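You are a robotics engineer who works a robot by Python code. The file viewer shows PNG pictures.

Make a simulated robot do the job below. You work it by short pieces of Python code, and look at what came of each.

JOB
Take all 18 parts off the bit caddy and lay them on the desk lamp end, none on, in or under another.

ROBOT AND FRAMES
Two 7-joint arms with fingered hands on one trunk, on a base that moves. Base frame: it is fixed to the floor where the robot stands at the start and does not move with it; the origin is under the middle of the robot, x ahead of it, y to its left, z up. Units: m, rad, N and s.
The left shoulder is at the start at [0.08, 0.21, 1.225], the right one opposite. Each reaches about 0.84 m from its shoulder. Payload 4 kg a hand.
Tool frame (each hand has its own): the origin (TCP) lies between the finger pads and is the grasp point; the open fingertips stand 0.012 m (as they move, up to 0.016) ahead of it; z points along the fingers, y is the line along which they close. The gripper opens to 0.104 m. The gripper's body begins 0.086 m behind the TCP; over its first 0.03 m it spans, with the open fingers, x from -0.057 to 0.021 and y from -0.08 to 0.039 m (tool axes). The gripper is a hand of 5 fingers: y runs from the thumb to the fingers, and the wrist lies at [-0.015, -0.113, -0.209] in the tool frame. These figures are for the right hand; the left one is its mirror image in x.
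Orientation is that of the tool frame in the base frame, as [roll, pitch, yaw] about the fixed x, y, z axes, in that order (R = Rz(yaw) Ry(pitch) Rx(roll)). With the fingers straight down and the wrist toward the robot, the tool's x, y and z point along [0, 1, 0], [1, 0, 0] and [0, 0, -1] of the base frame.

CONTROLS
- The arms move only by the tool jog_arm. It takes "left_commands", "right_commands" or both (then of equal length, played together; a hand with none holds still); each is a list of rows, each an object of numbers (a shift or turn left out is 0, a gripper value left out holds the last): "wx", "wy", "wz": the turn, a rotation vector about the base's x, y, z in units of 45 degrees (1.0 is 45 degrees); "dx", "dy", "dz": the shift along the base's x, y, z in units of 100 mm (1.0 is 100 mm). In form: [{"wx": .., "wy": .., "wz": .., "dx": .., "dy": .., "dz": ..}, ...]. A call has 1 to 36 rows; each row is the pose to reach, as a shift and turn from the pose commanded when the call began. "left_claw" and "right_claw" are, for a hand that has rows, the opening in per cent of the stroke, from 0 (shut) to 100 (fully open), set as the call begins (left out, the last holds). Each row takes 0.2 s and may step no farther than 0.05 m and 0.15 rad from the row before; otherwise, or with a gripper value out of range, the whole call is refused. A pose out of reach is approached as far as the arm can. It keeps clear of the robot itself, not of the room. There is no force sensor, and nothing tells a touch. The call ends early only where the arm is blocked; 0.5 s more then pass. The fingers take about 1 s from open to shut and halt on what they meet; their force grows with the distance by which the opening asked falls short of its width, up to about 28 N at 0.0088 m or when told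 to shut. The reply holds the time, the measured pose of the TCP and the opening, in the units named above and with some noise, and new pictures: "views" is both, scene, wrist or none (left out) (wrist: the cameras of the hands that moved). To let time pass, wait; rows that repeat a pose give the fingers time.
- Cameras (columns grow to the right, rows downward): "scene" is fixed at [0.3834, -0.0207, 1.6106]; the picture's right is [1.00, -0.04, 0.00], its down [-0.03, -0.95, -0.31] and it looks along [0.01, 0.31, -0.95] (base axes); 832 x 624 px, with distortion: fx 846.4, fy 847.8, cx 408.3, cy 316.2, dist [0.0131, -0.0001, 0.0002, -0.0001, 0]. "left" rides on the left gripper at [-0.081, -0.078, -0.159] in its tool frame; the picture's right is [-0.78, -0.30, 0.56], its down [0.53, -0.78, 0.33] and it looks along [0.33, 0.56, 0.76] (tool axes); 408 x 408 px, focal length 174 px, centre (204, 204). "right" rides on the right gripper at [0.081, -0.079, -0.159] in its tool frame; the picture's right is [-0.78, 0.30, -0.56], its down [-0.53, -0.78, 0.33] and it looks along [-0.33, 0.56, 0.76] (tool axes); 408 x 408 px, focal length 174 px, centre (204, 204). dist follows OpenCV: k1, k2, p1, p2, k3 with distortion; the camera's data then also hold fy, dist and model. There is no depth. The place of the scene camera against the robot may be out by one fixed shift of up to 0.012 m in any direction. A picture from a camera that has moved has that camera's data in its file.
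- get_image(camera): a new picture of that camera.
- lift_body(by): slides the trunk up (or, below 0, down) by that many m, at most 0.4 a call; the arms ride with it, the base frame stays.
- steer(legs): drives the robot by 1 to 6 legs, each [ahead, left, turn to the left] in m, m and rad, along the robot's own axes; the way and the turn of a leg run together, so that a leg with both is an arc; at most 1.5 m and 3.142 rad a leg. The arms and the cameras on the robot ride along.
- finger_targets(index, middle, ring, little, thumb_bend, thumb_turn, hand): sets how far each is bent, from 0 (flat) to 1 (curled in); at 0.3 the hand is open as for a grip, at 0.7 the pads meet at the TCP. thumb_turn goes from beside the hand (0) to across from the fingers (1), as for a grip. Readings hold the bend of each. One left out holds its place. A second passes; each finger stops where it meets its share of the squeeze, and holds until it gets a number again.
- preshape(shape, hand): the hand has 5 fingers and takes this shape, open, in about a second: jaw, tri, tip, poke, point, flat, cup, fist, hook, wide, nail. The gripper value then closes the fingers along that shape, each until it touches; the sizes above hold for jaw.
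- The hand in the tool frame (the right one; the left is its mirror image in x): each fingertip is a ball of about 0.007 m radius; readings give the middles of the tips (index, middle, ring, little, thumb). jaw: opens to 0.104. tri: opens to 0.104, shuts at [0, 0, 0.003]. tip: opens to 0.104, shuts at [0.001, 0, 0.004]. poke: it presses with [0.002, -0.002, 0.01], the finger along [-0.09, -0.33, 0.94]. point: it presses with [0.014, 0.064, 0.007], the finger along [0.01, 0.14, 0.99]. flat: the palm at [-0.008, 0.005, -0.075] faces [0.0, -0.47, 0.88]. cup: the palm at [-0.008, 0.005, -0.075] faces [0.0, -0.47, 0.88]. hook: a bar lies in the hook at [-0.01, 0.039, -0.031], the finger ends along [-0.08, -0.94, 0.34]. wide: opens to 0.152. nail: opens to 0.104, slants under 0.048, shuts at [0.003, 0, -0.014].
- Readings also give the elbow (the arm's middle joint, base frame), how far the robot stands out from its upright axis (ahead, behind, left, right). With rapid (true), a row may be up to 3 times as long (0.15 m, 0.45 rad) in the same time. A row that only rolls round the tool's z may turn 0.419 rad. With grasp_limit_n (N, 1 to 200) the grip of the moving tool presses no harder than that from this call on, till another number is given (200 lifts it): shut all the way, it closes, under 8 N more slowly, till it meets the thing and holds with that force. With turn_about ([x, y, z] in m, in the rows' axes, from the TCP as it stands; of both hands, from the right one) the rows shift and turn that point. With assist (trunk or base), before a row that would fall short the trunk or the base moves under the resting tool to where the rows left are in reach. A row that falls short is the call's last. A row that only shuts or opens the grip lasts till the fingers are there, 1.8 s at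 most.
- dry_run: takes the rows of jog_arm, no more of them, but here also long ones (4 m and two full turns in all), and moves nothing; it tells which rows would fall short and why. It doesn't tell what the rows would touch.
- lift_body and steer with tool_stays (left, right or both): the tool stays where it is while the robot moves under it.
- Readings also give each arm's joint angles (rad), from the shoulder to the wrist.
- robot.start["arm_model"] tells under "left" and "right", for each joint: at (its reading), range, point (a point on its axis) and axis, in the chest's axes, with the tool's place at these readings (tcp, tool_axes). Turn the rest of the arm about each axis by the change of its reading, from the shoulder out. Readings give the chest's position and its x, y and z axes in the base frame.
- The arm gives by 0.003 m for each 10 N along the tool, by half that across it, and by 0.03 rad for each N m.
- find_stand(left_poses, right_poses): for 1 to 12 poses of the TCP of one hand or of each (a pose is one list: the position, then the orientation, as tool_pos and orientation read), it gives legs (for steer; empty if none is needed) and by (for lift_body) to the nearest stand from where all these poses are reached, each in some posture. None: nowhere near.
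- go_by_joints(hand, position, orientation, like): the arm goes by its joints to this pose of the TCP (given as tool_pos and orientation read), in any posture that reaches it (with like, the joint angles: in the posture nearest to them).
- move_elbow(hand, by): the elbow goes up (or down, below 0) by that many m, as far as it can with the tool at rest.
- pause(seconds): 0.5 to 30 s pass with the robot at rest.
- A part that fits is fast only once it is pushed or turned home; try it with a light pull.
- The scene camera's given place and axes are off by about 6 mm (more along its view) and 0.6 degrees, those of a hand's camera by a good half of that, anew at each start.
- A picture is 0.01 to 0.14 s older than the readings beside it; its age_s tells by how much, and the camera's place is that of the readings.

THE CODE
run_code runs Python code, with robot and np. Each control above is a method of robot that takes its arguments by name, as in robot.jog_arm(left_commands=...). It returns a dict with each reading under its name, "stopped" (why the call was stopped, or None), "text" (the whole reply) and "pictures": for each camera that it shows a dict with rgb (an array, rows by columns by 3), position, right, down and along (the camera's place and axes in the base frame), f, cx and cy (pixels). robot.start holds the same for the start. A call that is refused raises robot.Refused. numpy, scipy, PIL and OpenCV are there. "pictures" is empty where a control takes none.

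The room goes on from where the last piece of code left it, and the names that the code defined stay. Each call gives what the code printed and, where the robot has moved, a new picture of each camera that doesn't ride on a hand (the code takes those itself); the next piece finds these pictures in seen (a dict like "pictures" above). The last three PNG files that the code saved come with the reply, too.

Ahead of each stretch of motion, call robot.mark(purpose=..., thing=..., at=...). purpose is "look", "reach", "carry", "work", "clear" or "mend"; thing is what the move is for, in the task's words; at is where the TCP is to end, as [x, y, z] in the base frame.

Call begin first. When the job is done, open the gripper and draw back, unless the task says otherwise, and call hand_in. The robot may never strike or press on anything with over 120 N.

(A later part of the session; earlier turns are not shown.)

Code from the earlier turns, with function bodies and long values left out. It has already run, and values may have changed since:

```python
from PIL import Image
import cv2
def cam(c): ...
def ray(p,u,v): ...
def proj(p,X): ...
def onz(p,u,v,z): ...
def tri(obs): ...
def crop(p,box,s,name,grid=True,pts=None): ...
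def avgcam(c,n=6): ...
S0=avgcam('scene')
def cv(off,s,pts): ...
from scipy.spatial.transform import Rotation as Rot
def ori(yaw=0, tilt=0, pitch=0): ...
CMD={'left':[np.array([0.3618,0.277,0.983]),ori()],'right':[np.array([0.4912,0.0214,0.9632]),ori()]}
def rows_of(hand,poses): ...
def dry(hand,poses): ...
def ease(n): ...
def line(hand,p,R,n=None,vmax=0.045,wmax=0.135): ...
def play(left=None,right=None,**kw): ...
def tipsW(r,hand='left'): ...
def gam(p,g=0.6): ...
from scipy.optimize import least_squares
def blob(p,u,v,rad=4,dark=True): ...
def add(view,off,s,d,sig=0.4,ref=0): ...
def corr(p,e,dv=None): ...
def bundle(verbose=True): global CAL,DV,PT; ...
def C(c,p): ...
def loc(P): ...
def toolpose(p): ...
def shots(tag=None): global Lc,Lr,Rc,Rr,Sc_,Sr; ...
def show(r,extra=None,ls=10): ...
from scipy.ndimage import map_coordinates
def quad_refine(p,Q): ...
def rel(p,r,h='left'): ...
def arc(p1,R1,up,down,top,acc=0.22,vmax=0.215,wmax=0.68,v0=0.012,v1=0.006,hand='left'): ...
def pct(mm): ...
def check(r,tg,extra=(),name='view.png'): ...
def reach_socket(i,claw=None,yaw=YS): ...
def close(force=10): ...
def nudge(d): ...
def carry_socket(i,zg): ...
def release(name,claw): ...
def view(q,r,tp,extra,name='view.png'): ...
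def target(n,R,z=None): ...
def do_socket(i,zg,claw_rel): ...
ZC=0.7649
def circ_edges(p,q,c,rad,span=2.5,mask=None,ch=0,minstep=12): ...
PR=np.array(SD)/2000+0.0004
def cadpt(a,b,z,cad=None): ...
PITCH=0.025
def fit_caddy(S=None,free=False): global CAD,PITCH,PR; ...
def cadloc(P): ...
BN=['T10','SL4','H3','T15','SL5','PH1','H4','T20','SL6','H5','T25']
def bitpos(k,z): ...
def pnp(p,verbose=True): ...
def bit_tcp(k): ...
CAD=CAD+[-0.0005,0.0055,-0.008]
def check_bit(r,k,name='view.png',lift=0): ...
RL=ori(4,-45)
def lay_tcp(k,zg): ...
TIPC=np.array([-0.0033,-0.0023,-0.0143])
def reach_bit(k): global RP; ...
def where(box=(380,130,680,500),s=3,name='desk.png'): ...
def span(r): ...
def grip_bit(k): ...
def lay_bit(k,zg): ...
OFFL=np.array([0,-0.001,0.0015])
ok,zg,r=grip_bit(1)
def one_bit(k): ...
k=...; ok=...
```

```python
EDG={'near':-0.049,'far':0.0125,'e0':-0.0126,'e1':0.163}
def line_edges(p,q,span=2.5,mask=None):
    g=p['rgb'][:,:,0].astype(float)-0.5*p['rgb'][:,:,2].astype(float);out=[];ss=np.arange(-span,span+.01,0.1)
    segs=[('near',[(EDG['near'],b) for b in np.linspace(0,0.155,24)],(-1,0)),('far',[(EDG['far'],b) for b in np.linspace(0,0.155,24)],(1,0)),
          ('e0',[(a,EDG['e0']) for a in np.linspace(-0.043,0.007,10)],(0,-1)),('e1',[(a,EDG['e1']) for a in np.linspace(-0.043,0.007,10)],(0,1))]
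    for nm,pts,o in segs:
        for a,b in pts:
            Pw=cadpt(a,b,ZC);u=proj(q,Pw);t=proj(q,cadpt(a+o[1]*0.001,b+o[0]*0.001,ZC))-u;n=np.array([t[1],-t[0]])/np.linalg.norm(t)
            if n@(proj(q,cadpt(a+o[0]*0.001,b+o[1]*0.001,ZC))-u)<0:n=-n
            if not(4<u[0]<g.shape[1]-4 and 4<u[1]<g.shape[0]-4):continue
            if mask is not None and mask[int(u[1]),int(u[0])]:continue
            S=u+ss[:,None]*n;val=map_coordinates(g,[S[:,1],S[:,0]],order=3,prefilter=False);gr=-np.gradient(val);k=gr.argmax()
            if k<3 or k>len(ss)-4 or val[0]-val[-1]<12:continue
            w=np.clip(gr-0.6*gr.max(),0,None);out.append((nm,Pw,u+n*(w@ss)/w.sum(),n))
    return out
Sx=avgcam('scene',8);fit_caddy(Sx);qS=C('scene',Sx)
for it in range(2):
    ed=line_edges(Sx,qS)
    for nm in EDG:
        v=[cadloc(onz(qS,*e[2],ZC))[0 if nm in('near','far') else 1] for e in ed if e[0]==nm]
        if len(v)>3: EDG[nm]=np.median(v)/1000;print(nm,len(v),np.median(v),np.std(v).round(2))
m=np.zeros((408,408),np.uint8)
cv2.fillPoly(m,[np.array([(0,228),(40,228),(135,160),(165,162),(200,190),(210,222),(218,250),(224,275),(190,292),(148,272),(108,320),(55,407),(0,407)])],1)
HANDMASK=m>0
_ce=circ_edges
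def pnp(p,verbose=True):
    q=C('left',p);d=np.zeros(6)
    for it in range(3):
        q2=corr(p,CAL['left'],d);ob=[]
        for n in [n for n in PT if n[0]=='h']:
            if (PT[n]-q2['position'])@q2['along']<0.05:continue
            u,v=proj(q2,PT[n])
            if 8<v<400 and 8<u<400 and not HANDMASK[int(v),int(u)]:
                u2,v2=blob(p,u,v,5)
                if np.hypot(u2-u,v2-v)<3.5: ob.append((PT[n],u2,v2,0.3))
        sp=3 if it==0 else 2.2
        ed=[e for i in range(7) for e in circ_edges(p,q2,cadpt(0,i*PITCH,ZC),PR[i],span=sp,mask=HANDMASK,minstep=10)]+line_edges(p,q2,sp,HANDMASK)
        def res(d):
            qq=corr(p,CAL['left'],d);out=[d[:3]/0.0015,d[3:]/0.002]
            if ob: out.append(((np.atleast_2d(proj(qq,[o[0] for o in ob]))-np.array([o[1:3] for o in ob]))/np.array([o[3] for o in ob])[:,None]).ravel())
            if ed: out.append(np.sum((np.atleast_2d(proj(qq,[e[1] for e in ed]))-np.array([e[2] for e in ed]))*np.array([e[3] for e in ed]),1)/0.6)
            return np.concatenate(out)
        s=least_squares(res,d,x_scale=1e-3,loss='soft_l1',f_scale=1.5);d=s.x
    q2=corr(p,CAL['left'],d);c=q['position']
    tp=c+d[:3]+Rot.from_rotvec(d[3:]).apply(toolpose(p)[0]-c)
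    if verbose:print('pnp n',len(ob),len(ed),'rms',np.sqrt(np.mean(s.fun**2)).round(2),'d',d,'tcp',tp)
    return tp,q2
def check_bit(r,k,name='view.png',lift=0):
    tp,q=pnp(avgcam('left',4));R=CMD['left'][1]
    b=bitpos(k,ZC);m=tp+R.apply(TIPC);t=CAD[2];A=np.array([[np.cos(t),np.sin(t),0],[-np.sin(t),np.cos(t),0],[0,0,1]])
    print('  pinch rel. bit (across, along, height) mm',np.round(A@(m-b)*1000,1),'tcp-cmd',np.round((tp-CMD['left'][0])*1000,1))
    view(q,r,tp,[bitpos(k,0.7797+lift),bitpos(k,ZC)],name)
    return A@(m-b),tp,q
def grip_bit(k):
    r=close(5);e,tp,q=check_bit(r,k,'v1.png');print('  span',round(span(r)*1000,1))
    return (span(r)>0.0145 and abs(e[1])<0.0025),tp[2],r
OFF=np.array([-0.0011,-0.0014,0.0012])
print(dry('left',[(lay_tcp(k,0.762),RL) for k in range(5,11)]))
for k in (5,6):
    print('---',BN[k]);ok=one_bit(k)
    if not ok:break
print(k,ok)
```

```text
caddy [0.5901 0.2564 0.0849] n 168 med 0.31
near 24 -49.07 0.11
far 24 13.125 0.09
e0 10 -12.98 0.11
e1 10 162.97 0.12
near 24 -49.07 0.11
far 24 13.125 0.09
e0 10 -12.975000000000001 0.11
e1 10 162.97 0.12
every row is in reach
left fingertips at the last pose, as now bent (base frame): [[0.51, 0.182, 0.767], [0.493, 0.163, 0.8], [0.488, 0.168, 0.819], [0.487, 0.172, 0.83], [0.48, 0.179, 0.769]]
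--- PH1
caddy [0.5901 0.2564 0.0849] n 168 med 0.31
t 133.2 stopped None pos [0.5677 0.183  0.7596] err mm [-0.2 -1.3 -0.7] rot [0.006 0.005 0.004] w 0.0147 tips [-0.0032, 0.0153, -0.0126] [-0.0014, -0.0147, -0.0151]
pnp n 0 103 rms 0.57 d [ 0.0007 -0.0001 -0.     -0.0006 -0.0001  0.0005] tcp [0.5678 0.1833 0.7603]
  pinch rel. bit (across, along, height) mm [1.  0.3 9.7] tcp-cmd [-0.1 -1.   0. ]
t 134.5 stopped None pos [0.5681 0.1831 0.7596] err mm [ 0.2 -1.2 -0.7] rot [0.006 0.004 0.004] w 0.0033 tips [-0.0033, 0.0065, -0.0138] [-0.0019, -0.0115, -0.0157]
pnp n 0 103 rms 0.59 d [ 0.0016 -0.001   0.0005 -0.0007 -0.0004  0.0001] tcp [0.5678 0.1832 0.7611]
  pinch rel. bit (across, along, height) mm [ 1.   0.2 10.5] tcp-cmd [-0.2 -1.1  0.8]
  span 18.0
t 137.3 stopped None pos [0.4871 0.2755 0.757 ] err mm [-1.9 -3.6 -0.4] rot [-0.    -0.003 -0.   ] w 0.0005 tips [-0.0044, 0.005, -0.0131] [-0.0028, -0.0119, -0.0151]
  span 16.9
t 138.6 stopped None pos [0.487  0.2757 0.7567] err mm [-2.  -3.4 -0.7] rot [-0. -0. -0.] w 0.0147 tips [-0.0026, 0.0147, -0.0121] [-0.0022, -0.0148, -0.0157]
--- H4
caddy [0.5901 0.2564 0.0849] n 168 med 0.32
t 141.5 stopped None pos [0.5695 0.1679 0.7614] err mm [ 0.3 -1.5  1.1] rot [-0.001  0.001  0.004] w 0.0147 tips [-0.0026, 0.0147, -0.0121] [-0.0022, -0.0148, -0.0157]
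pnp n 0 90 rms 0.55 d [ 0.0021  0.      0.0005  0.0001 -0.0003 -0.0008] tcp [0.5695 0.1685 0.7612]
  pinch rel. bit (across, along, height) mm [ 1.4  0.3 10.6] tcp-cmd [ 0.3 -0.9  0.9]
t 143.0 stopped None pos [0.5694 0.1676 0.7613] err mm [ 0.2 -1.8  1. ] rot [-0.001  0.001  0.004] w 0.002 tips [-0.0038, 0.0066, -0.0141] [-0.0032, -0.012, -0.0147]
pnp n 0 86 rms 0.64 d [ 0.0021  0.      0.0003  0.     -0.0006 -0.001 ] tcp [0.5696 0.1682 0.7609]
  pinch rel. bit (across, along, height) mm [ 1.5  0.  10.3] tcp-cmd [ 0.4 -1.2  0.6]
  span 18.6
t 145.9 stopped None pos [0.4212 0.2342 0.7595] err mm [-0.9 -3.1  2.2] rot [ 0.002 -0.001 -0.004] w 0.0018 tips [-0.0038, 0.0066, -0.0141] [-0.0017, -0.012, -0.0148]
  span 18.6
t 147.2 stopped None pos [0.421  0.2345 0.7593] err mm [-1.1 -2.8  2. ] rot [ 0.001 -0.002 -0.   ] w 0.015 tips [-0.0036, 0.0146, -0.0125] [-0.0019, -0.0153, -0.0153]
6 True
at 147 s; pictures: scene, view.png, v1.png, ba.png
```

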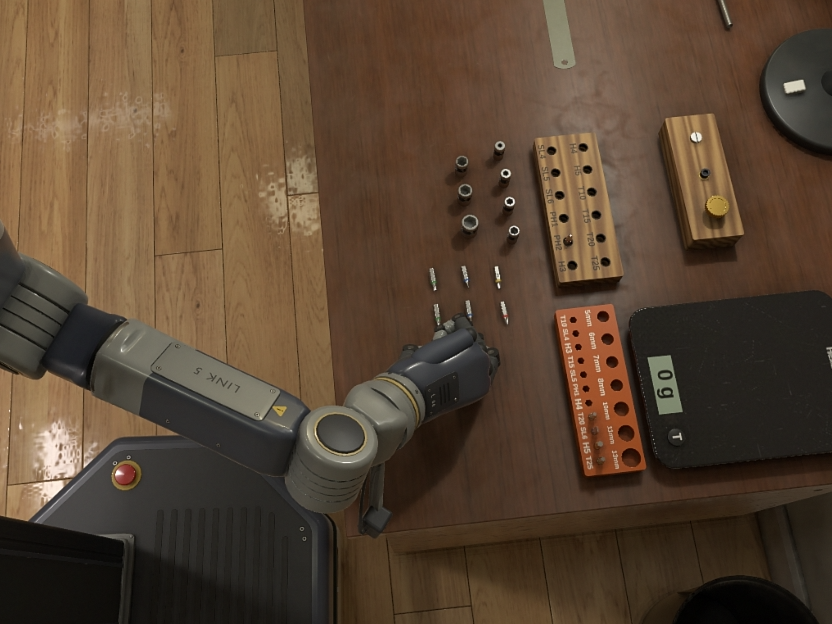

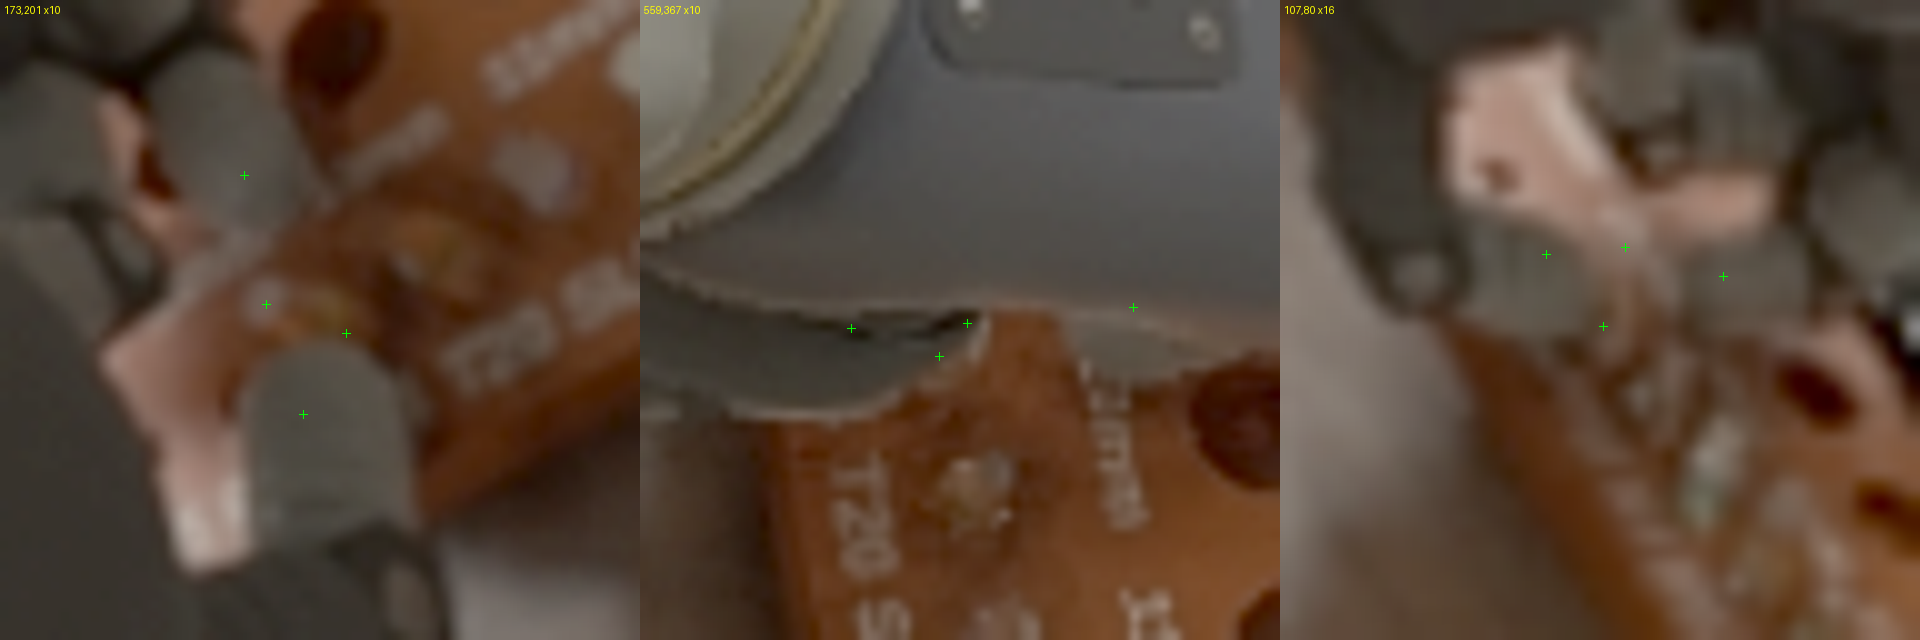

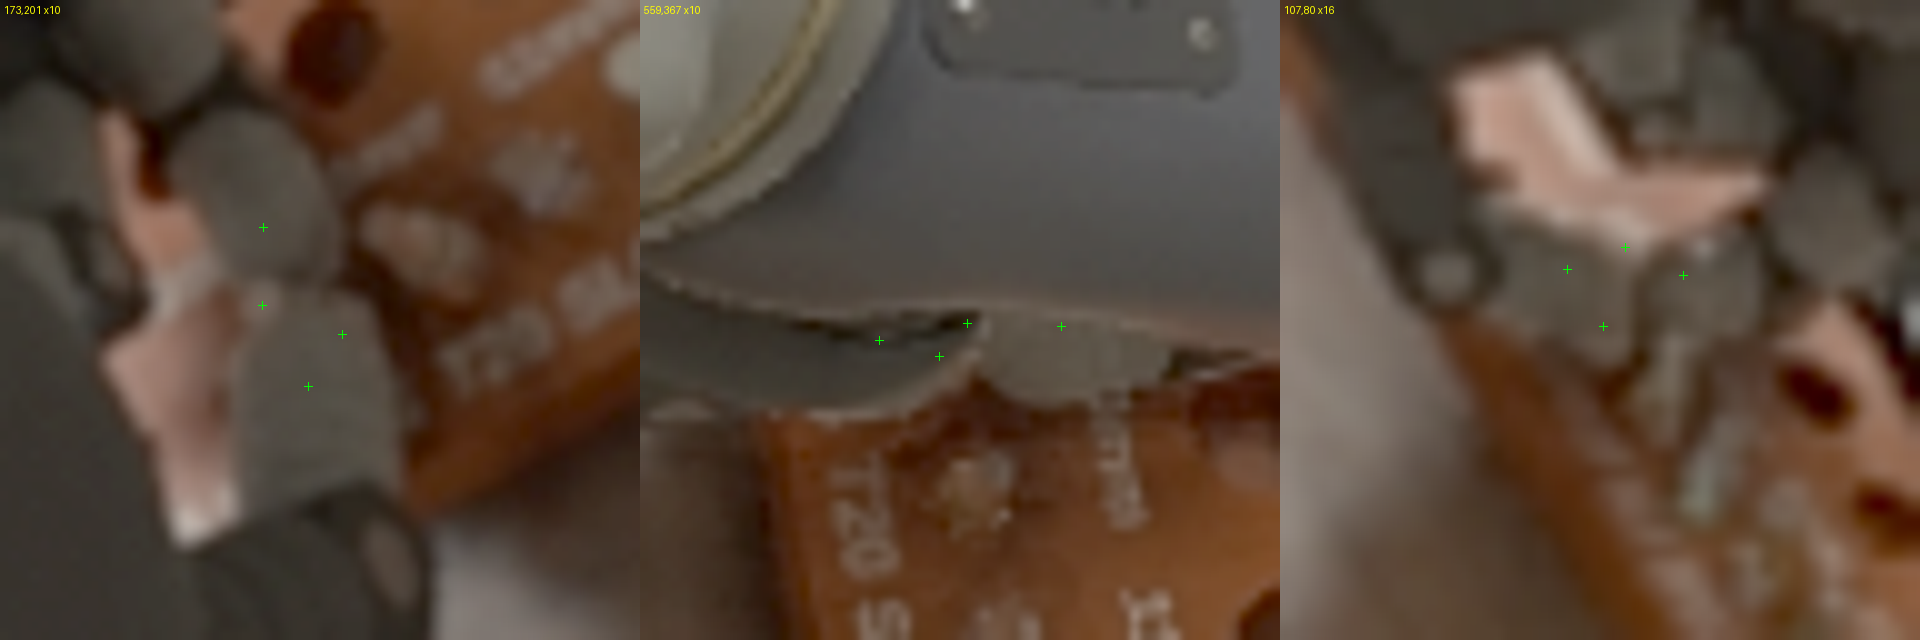

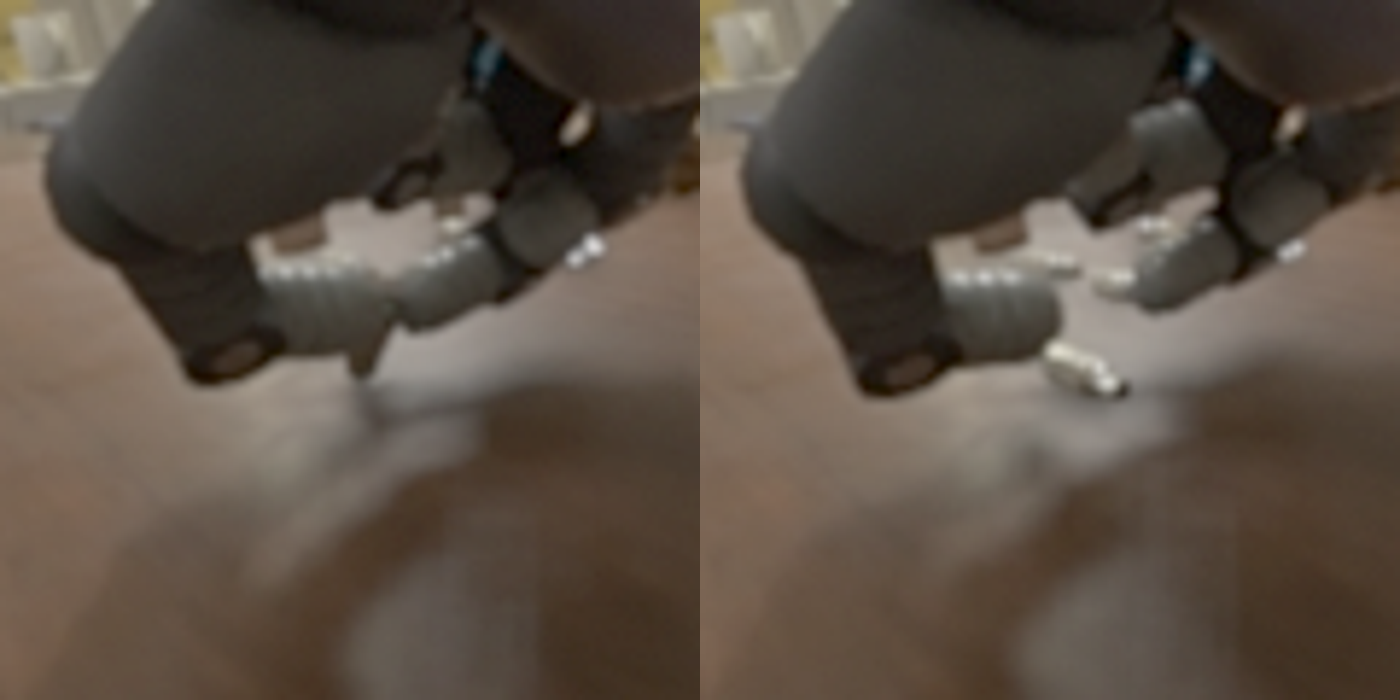

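```python
OFF=np.array([-0.0003,-0.0012,0.0009])
for k in (7,8):
    print('---',BN[k]);ok=one_bit(k)
    if not ok:break
print(k,ok)
```

```text
--- T20
caddy [0.5901 0.2564 0.0849] n 168 med 0.32
t 150.0 stopped None pos [0.567  0.1508 0.7624] err mm [-2.6 -3.5  1.8] rot [0.004 0.004 0.003] w 0.015 tips [-0.0036, 0.0146, -0.0125] [-0.0019, -0.0153, -0.0153]
pnp n 0 73 rms 0.62 d [ 0.0011  0.0002  0.      0.0003 -0.0001 -0.0012] tcp [0.5684 0.1532 0.7624]
  pinch rel. bit (across, along, height) mm [-0.9  0.2 11.8] tcp-cmd [-1.2 -1.   1.8]
t 151.5 stopped None pos [0.5672 0.1509 0.7629] err mm [-2.4 -3.4  2.3] rot [0.004 0.004 0.003] w 0.0013 tips [-0.0043, 0.006, -0.0131] [-0.002, -0.0115, -0.0143]
pnp n 0 74 rms 0.66 d [ 0.0021  0.0004  0.0002 -0.0006 -0.0006  0.0006] tcp [0.5696 0.1535 0.763 ]
  pinch rel. bit (across, along, height) mm [ 0.3  0.4 12.4] tcp-cmd [-0.  -0.8  2.4]
  span 17.5
t 154.3 stopped None pos [0.4557 0.2336 0.7602] err mm [-1.5 -2.2  1.4] rot [-0.003  0.005 -0.002] w 0.0007 tips [-0.0043, 0.006, -0.0131] [-0.0021, -0.0118, -0.016]
  span 17.8
t 155.8 stopped None pos [0.4564 0.2338 0.7594] err mm [-0.8 -2.   0.6] rot [-0.003  0.005 -0.002] w 0.015 tips [-0.0023, 0.0136, -0.0141] [-0.0022, -0.0151, -0.0151]
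--- SL6
caddy [0.5895 0.256  0.0752] n 168 med 0.34
t 158.6 stopped None pos [0.5684 0.1375 0.7606] err mm [-0.8 -1.6  0. ] rot [-0.001  0.003 -0.002] w 0.015 tips [-0.0023, 0.0136, -0.0141] [-0.0022, -0.0151, -0.0151]
pnp n 0 50 rms 0.68 d [ 0.0013  0.0001 -0.0001  0.     -0.0002 -0.0009] tcp [0.5686 0.1381 0.76  ]
  pinch rel. bit (across, along, height) mm [-0.3  0.2  9.4] tcp-cmd [-0.6 -1.  -0.6]
t 159.9 stopped None pos [0.5694 0.1371 0.7615] err mm [ 0.2 -2.   0.9] rot [-0.001  0.001 -0.002] w 0.0022 tips [-0.0046, 0.0066, -0.0131] [-0.002, -0.0109, -0.0151]
pnp n 0 51 rms 0.67 d [ 0.0006  0.0002 -0.0007  0.0001  0.0001 -0.0013] tcp [0.5692 0.1382 0.7608]
  pinch rel. bit (across, along, height) mm [ 0.3  0.2 10.2] tcp-cmd [-0.  -0.9  0.2]
  span 17.5
t 162.7 stopped None pos [0.4911 0.2354 0.7584] err mm [-1.  -1.9  1.2] rot [ 0.002  0.003 -0.003] w 0.0016 tips [-0.0039, 0.0056, -0.013] [-0.002, -0.0109, -0.0151]
  span 16.5
t 164.0 stopped None pos [0.491  0.2355 0.7582] err mm [-1.1 -1.8  1. ] rot [ 0.002  0.002 -0.002] w 0.0142 tips [-0.0031, 0.015, -0.0126] [-0.0021, -0.0159, -0.0152]
8 True
at 164 s; pictures: scene, view.png, v1.png, ba.png
```

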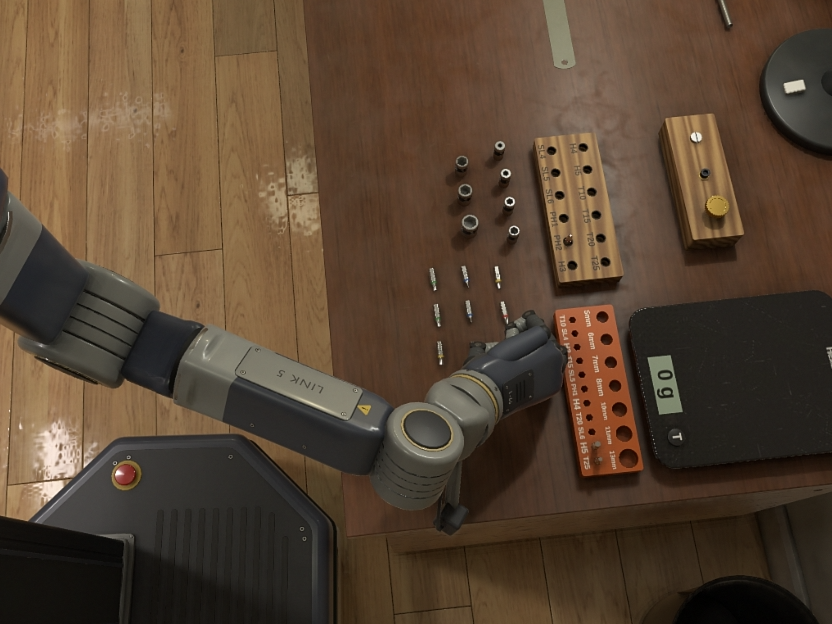

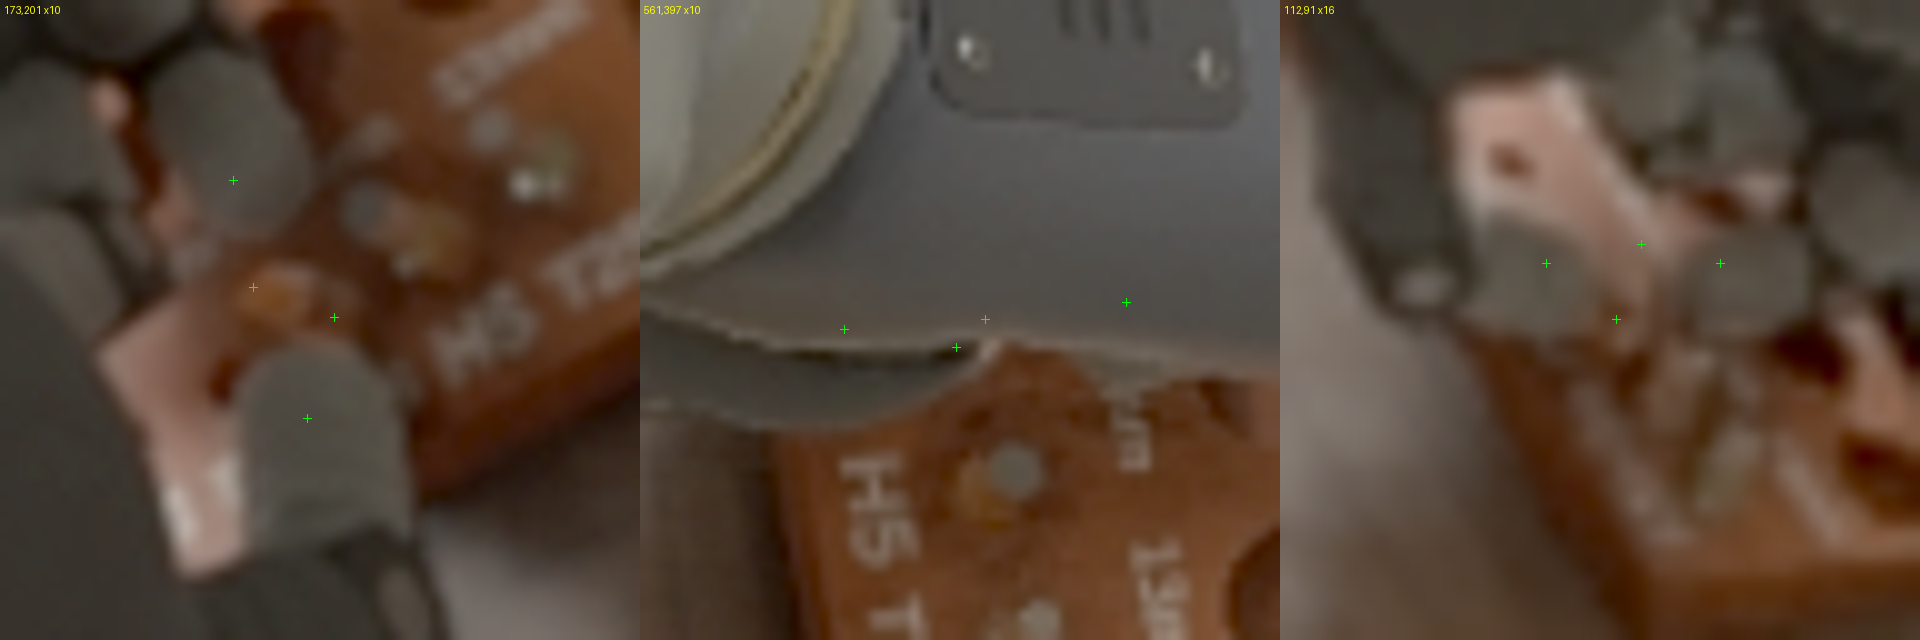

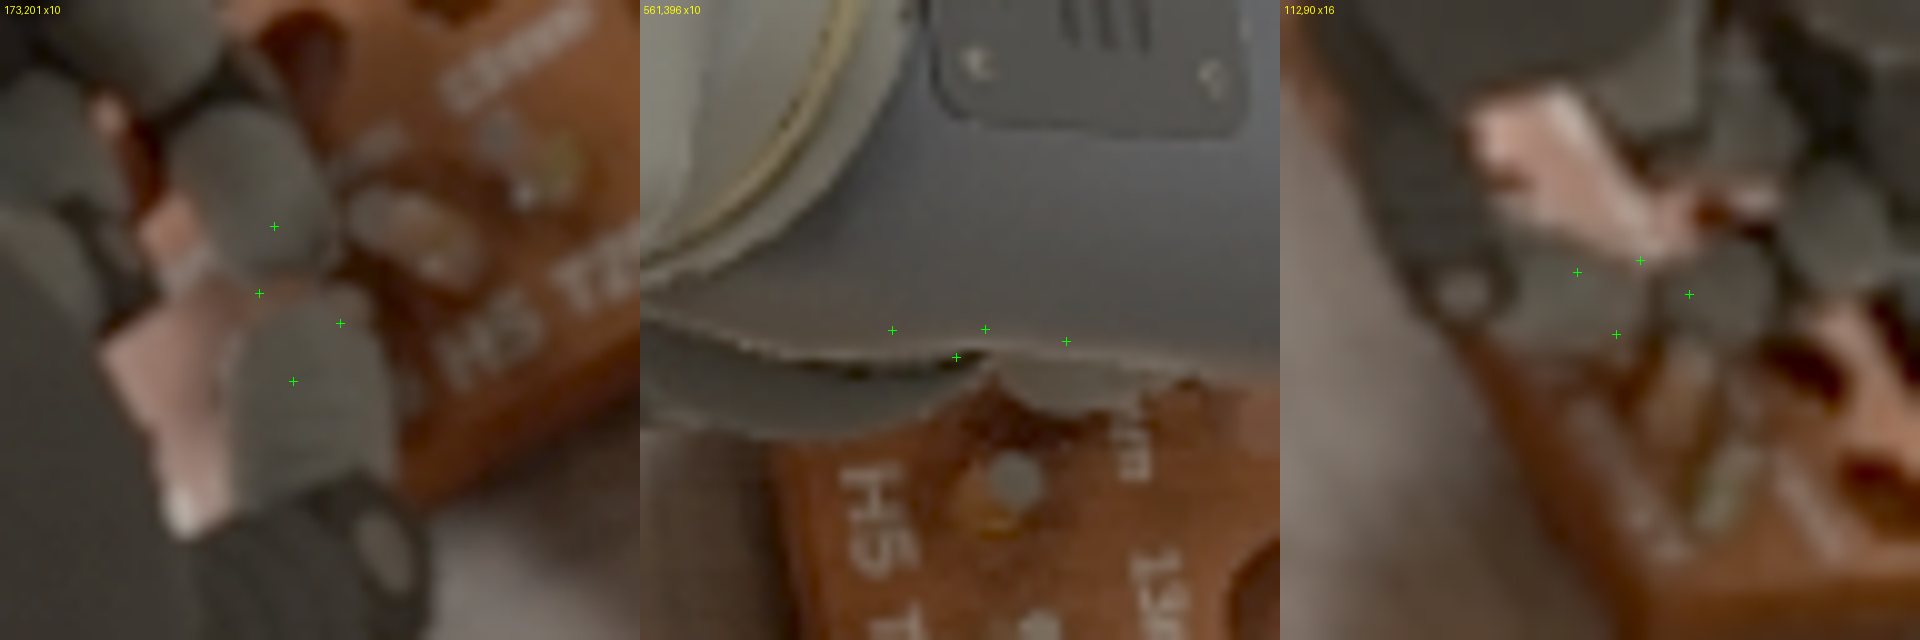

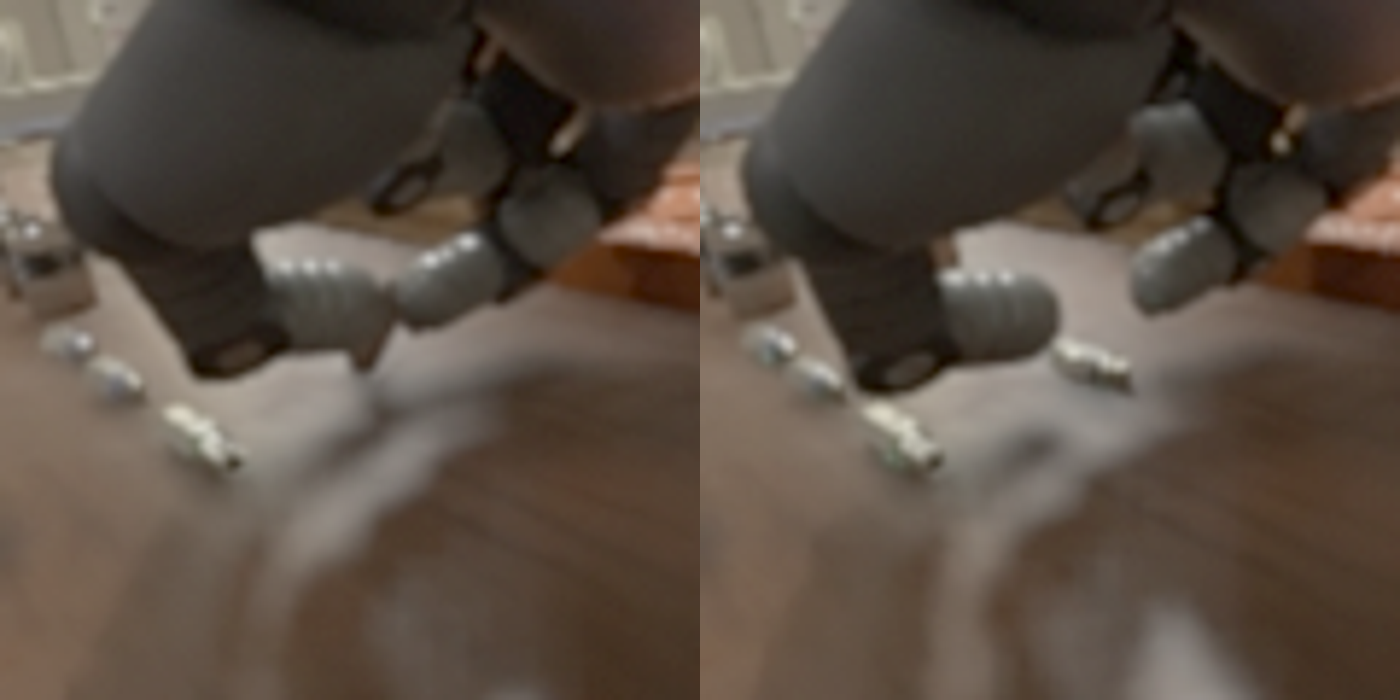

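```python
for k in (9,10):
    print('---',BN[k]);ok=one_bit(k)
    if not ok:break
print(k,ok)
```

```text
--- H5
caddy [0.5893 0.256  0.0723] n 168 med 0.32
t 166.7 stopped None pos [0.5698 0.1207 0.7607] err mm [ 0.  -3.5  0.1] rot [-0.     0.003 -0.   ] w 0.0142 tips [-0.0031, 0.015, -0.0126] [-0.0021, -0.0159, -0.0152]
pnp n 0 33 rms 0.57 d [ 0.0008  0.      0.0002 -0.     -0.0002 -0.0003] tcp [0.5703 0.1224 0.761 ]
  pinch rel. bit (across, along, height) mm [ 0.7 -0.7 10.4] tcp-cmd [ 0.5 -1.8  0.4]
t 168.0 stopped None pos [0.57   0.1207 0.7611] err mm [ 0.2 -3.5  0.5] rot [-0.     0.001 -0.   ] w 0.0022 tips [-0.0051, 0.0056, -0.0125] [-0.0022, -0.0122, -0.0167]
pnp n 0 31 rms 0.72 d [ 0.0009 -0.0002  0.0008 -0.     -0.0005 -0.0003] tcp [0.5706 0.1221 0.762 ]
  pinch rel. bit (across, along, height) mm [ 1.  -1.  11.4] tcp-cmd [ 0.8 -2.1  1.4]
  span 17.8
t 171.2 stopped None pos [0.4597 0.1902 0.7595] err mm [-0.6 -4.3  1.5] rot [-0.002  0.004  0.001] w 0.0013 tips [-0.0051, 0.0056, -0.0125] [-0.0018, -0.0108, -0.0146]
  span 16.4
t 172.5 stopped None pos [0.4597 0.1918 0.7584] err mm [-0.6 -2.7  0.4] rot [-0.002  0.004  0.001] w 0.0142 tips [-0.0038, 0.015, -0.0127] [-0.0014, -0.0146, -0.0149]
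--- T25
caddy [0.5892 0.2559 0.0678] n 168 med 0.34
t 175.3 stopped None pos [0.5688 0.1075 0.7608] err mm [-1.2 -1.8  0.2] rot [0.003 0.001 0.   ] w 0.0142 tips [-0.0038, 0.015, -0.0127] [-0.0014, -0.0146, -0.0149]
pnp n 0 15 rms 0.49 d [ 0.001   0.0007  0.0005  0.0003 -0.0002 -0.0005] tcp [0.5691 0.109  0.7614]
  pinch rel. bit (across, along, height) mm [-0.6  0.9 10.8] tcp-cmd [-0.9 -0.4  0.8]
t 176.6 stopped None pos [0.5693 0.1084 0.762 ] err mm [-0.7 -0.9  1.4] rot [0.003 0.001 0.   ] w 0.002 tips [-0.0039, 0.0062, -0.0144] [-0.0024, -0.011, -0.0148]
pnp n 0 15 rms 0.41 d [ 0.0014  0.0005  0.0006  0.0003 -0.0004 -0.0003] tcp [0.5698 0.1092 0.7622]
  pinch rel. bit (across, along, height) mm [ 0.1  1.1 11.6] tcp-cmd [-0.3 -0.1  1.6]
  span 17.2
t 179.5 stopped None pos [0.4934 0.1921 0.7604] err mm [-1.9 -2.3  2.2] rot [ 0.001 -0.004 -0.001] w 0.0007 tips [-0.0048, 0.0063, -0.0137] [-0.0021, -0.0102, -0.0154]
  span 16.5
t 180.8 stopped None pos [0.4932 0.1921 0.76  ] err mm [-2.1 -2.3  1.8] rot [ 0.001 -0.002 -0.   ] w 0.0145 tips [-0.0027, 0.0149, -0.0129] [-0.0016, -0.0152, -0.0153]
10 True
at 181 s; pictures: scene, view.png, v1.png, ba.png
```

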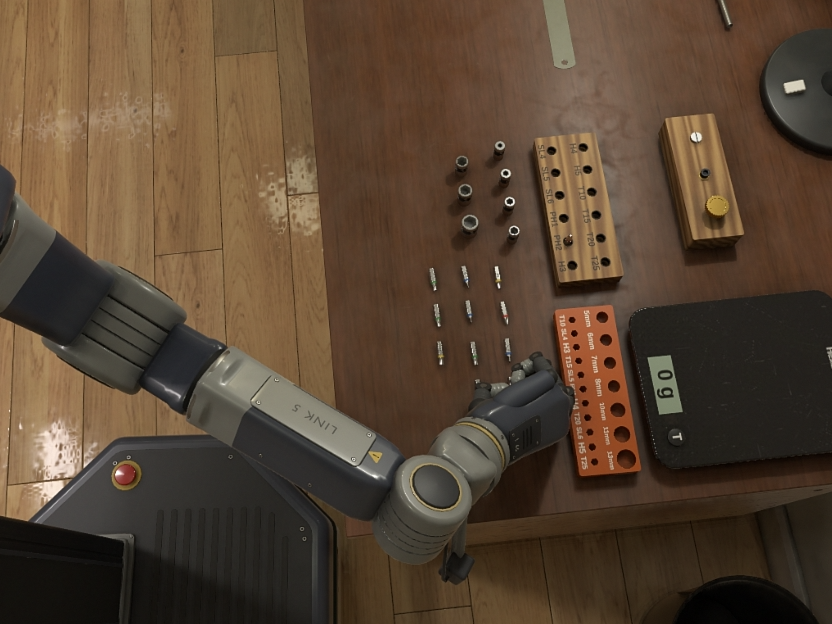

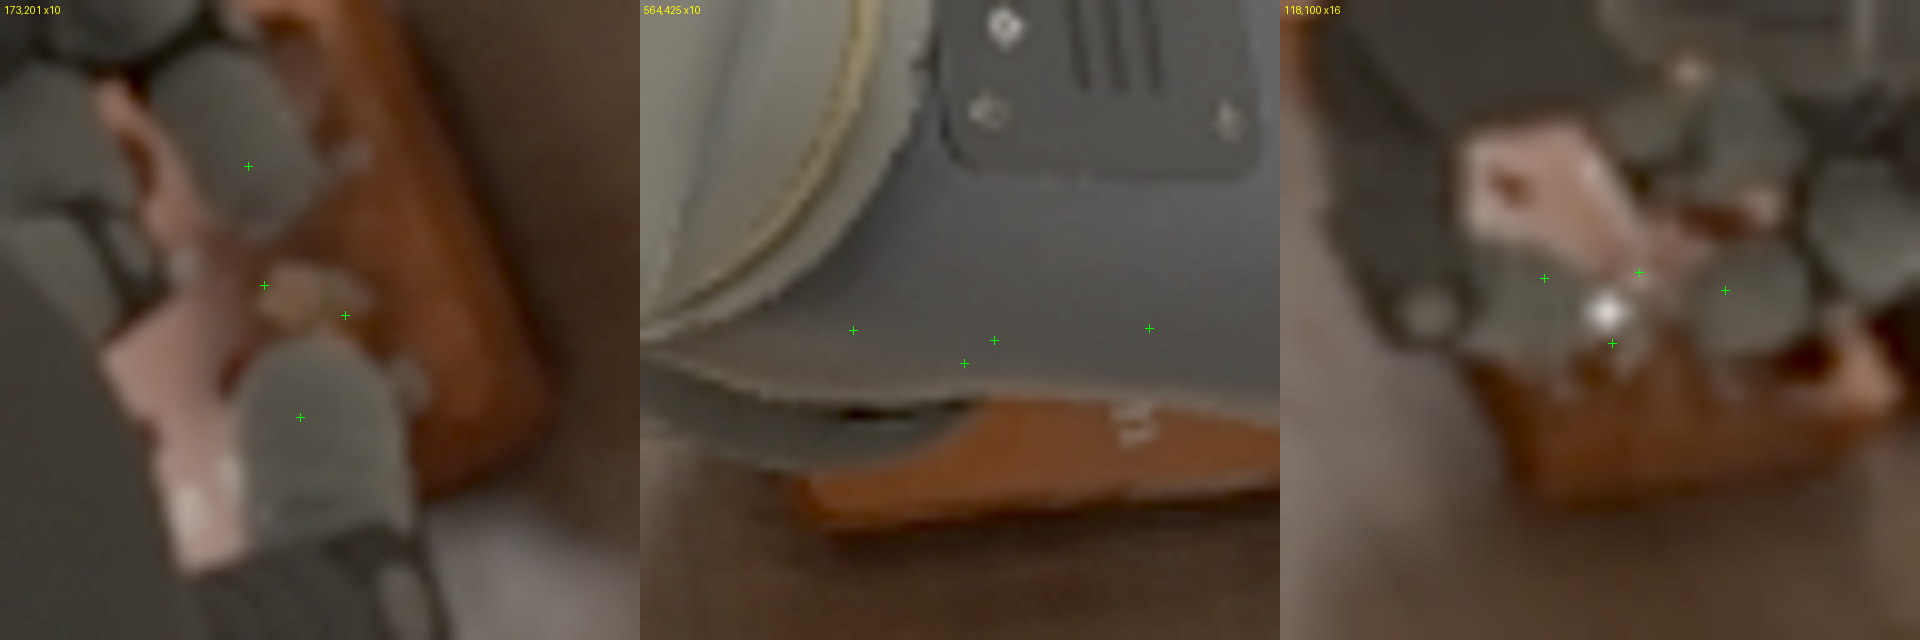

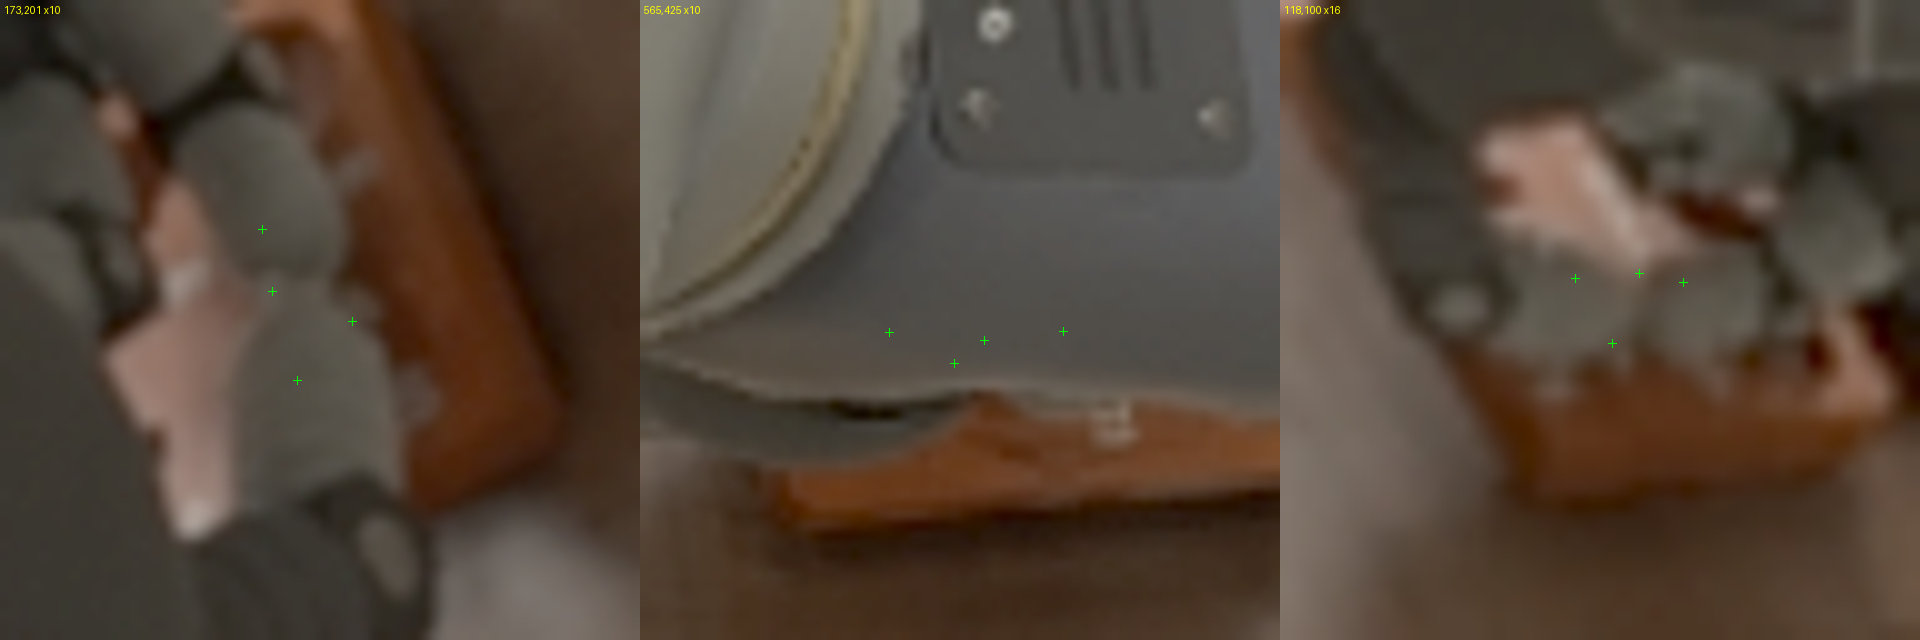

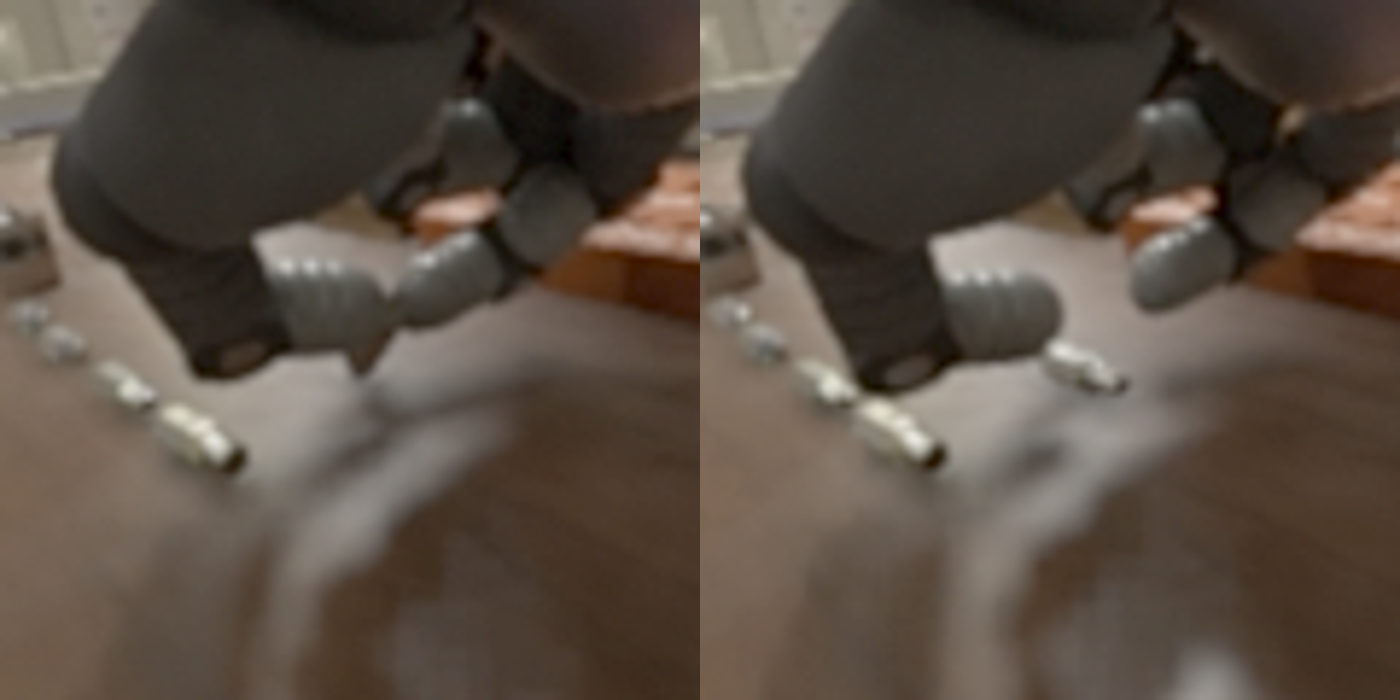

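```python
end=np.array([0.325,0.25,0.92])
p0=CMD['left'][0].copy()
mid=p0+[-0.012,0.003,0.06]
a=[(p0+[0,0,0.006],RL),(p0+[0,0,0.02],RL),(p0+[-0.003,0,0.04],ori(4,-43)),(mid,ori(4,-39))]
print(dry('left',a+[(end,ori(0))]))
robot.mark(purpose='clear',thing='T25 bit',at=end.tolist())
r=play(left=a)
r=play(left=line('left',end,ori(0)),left_claw=100)
Sf=avgcam('scene',8);fit_caddy(Sf)
crop(gam(Sf,0.75),(400,120,700,500),4,'final.png')
W=Image.new('RGB',(1664,624));W.paste(Image.fromarray(S0['rgb']),(0,0));W.paste(Image.fromarray(Sf['rgb']),(832,0));W.save('cmp.png')
crop(gam(avgcam('left',6),0.75),(100,60,408,340),4,'l.png')
```

```text
every row is in reach
left fingertips at the last pose, as now bent (base frame): [[0.339, 0.245, 0.934], [0.321, 0.256, 0.971], [0.318, 0.273, 0.978], [0.316, 0.284, 0.983], [0.309, 0.246, 0.936]]
t 182.2 stopped None pos [0.4811 0.1955 0.8194] err mm [-2.2 -1.9  1.2] rot [ 0.     0.003 -0.   ] w 0.0153 tips [-0.0028, 0.0147, -0.0141] [-0.0016, -0.0152, -0.0153]
t 184.2 stopped None pos [0.3224 0.2496 0.9214] err mm [-2.6 -0.4  1.4] rot [ 0.001 -0.001  0.   ] w 0.0967 tips [0.0004, 0.0598, 0.0014] [-0.0002, -0.0593, 0.002]
caddy [0.589  0.2556 0.0581] n 168 med 0.34
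at 188 s; pictures: scene, final.png, cmp.png, l.png
```

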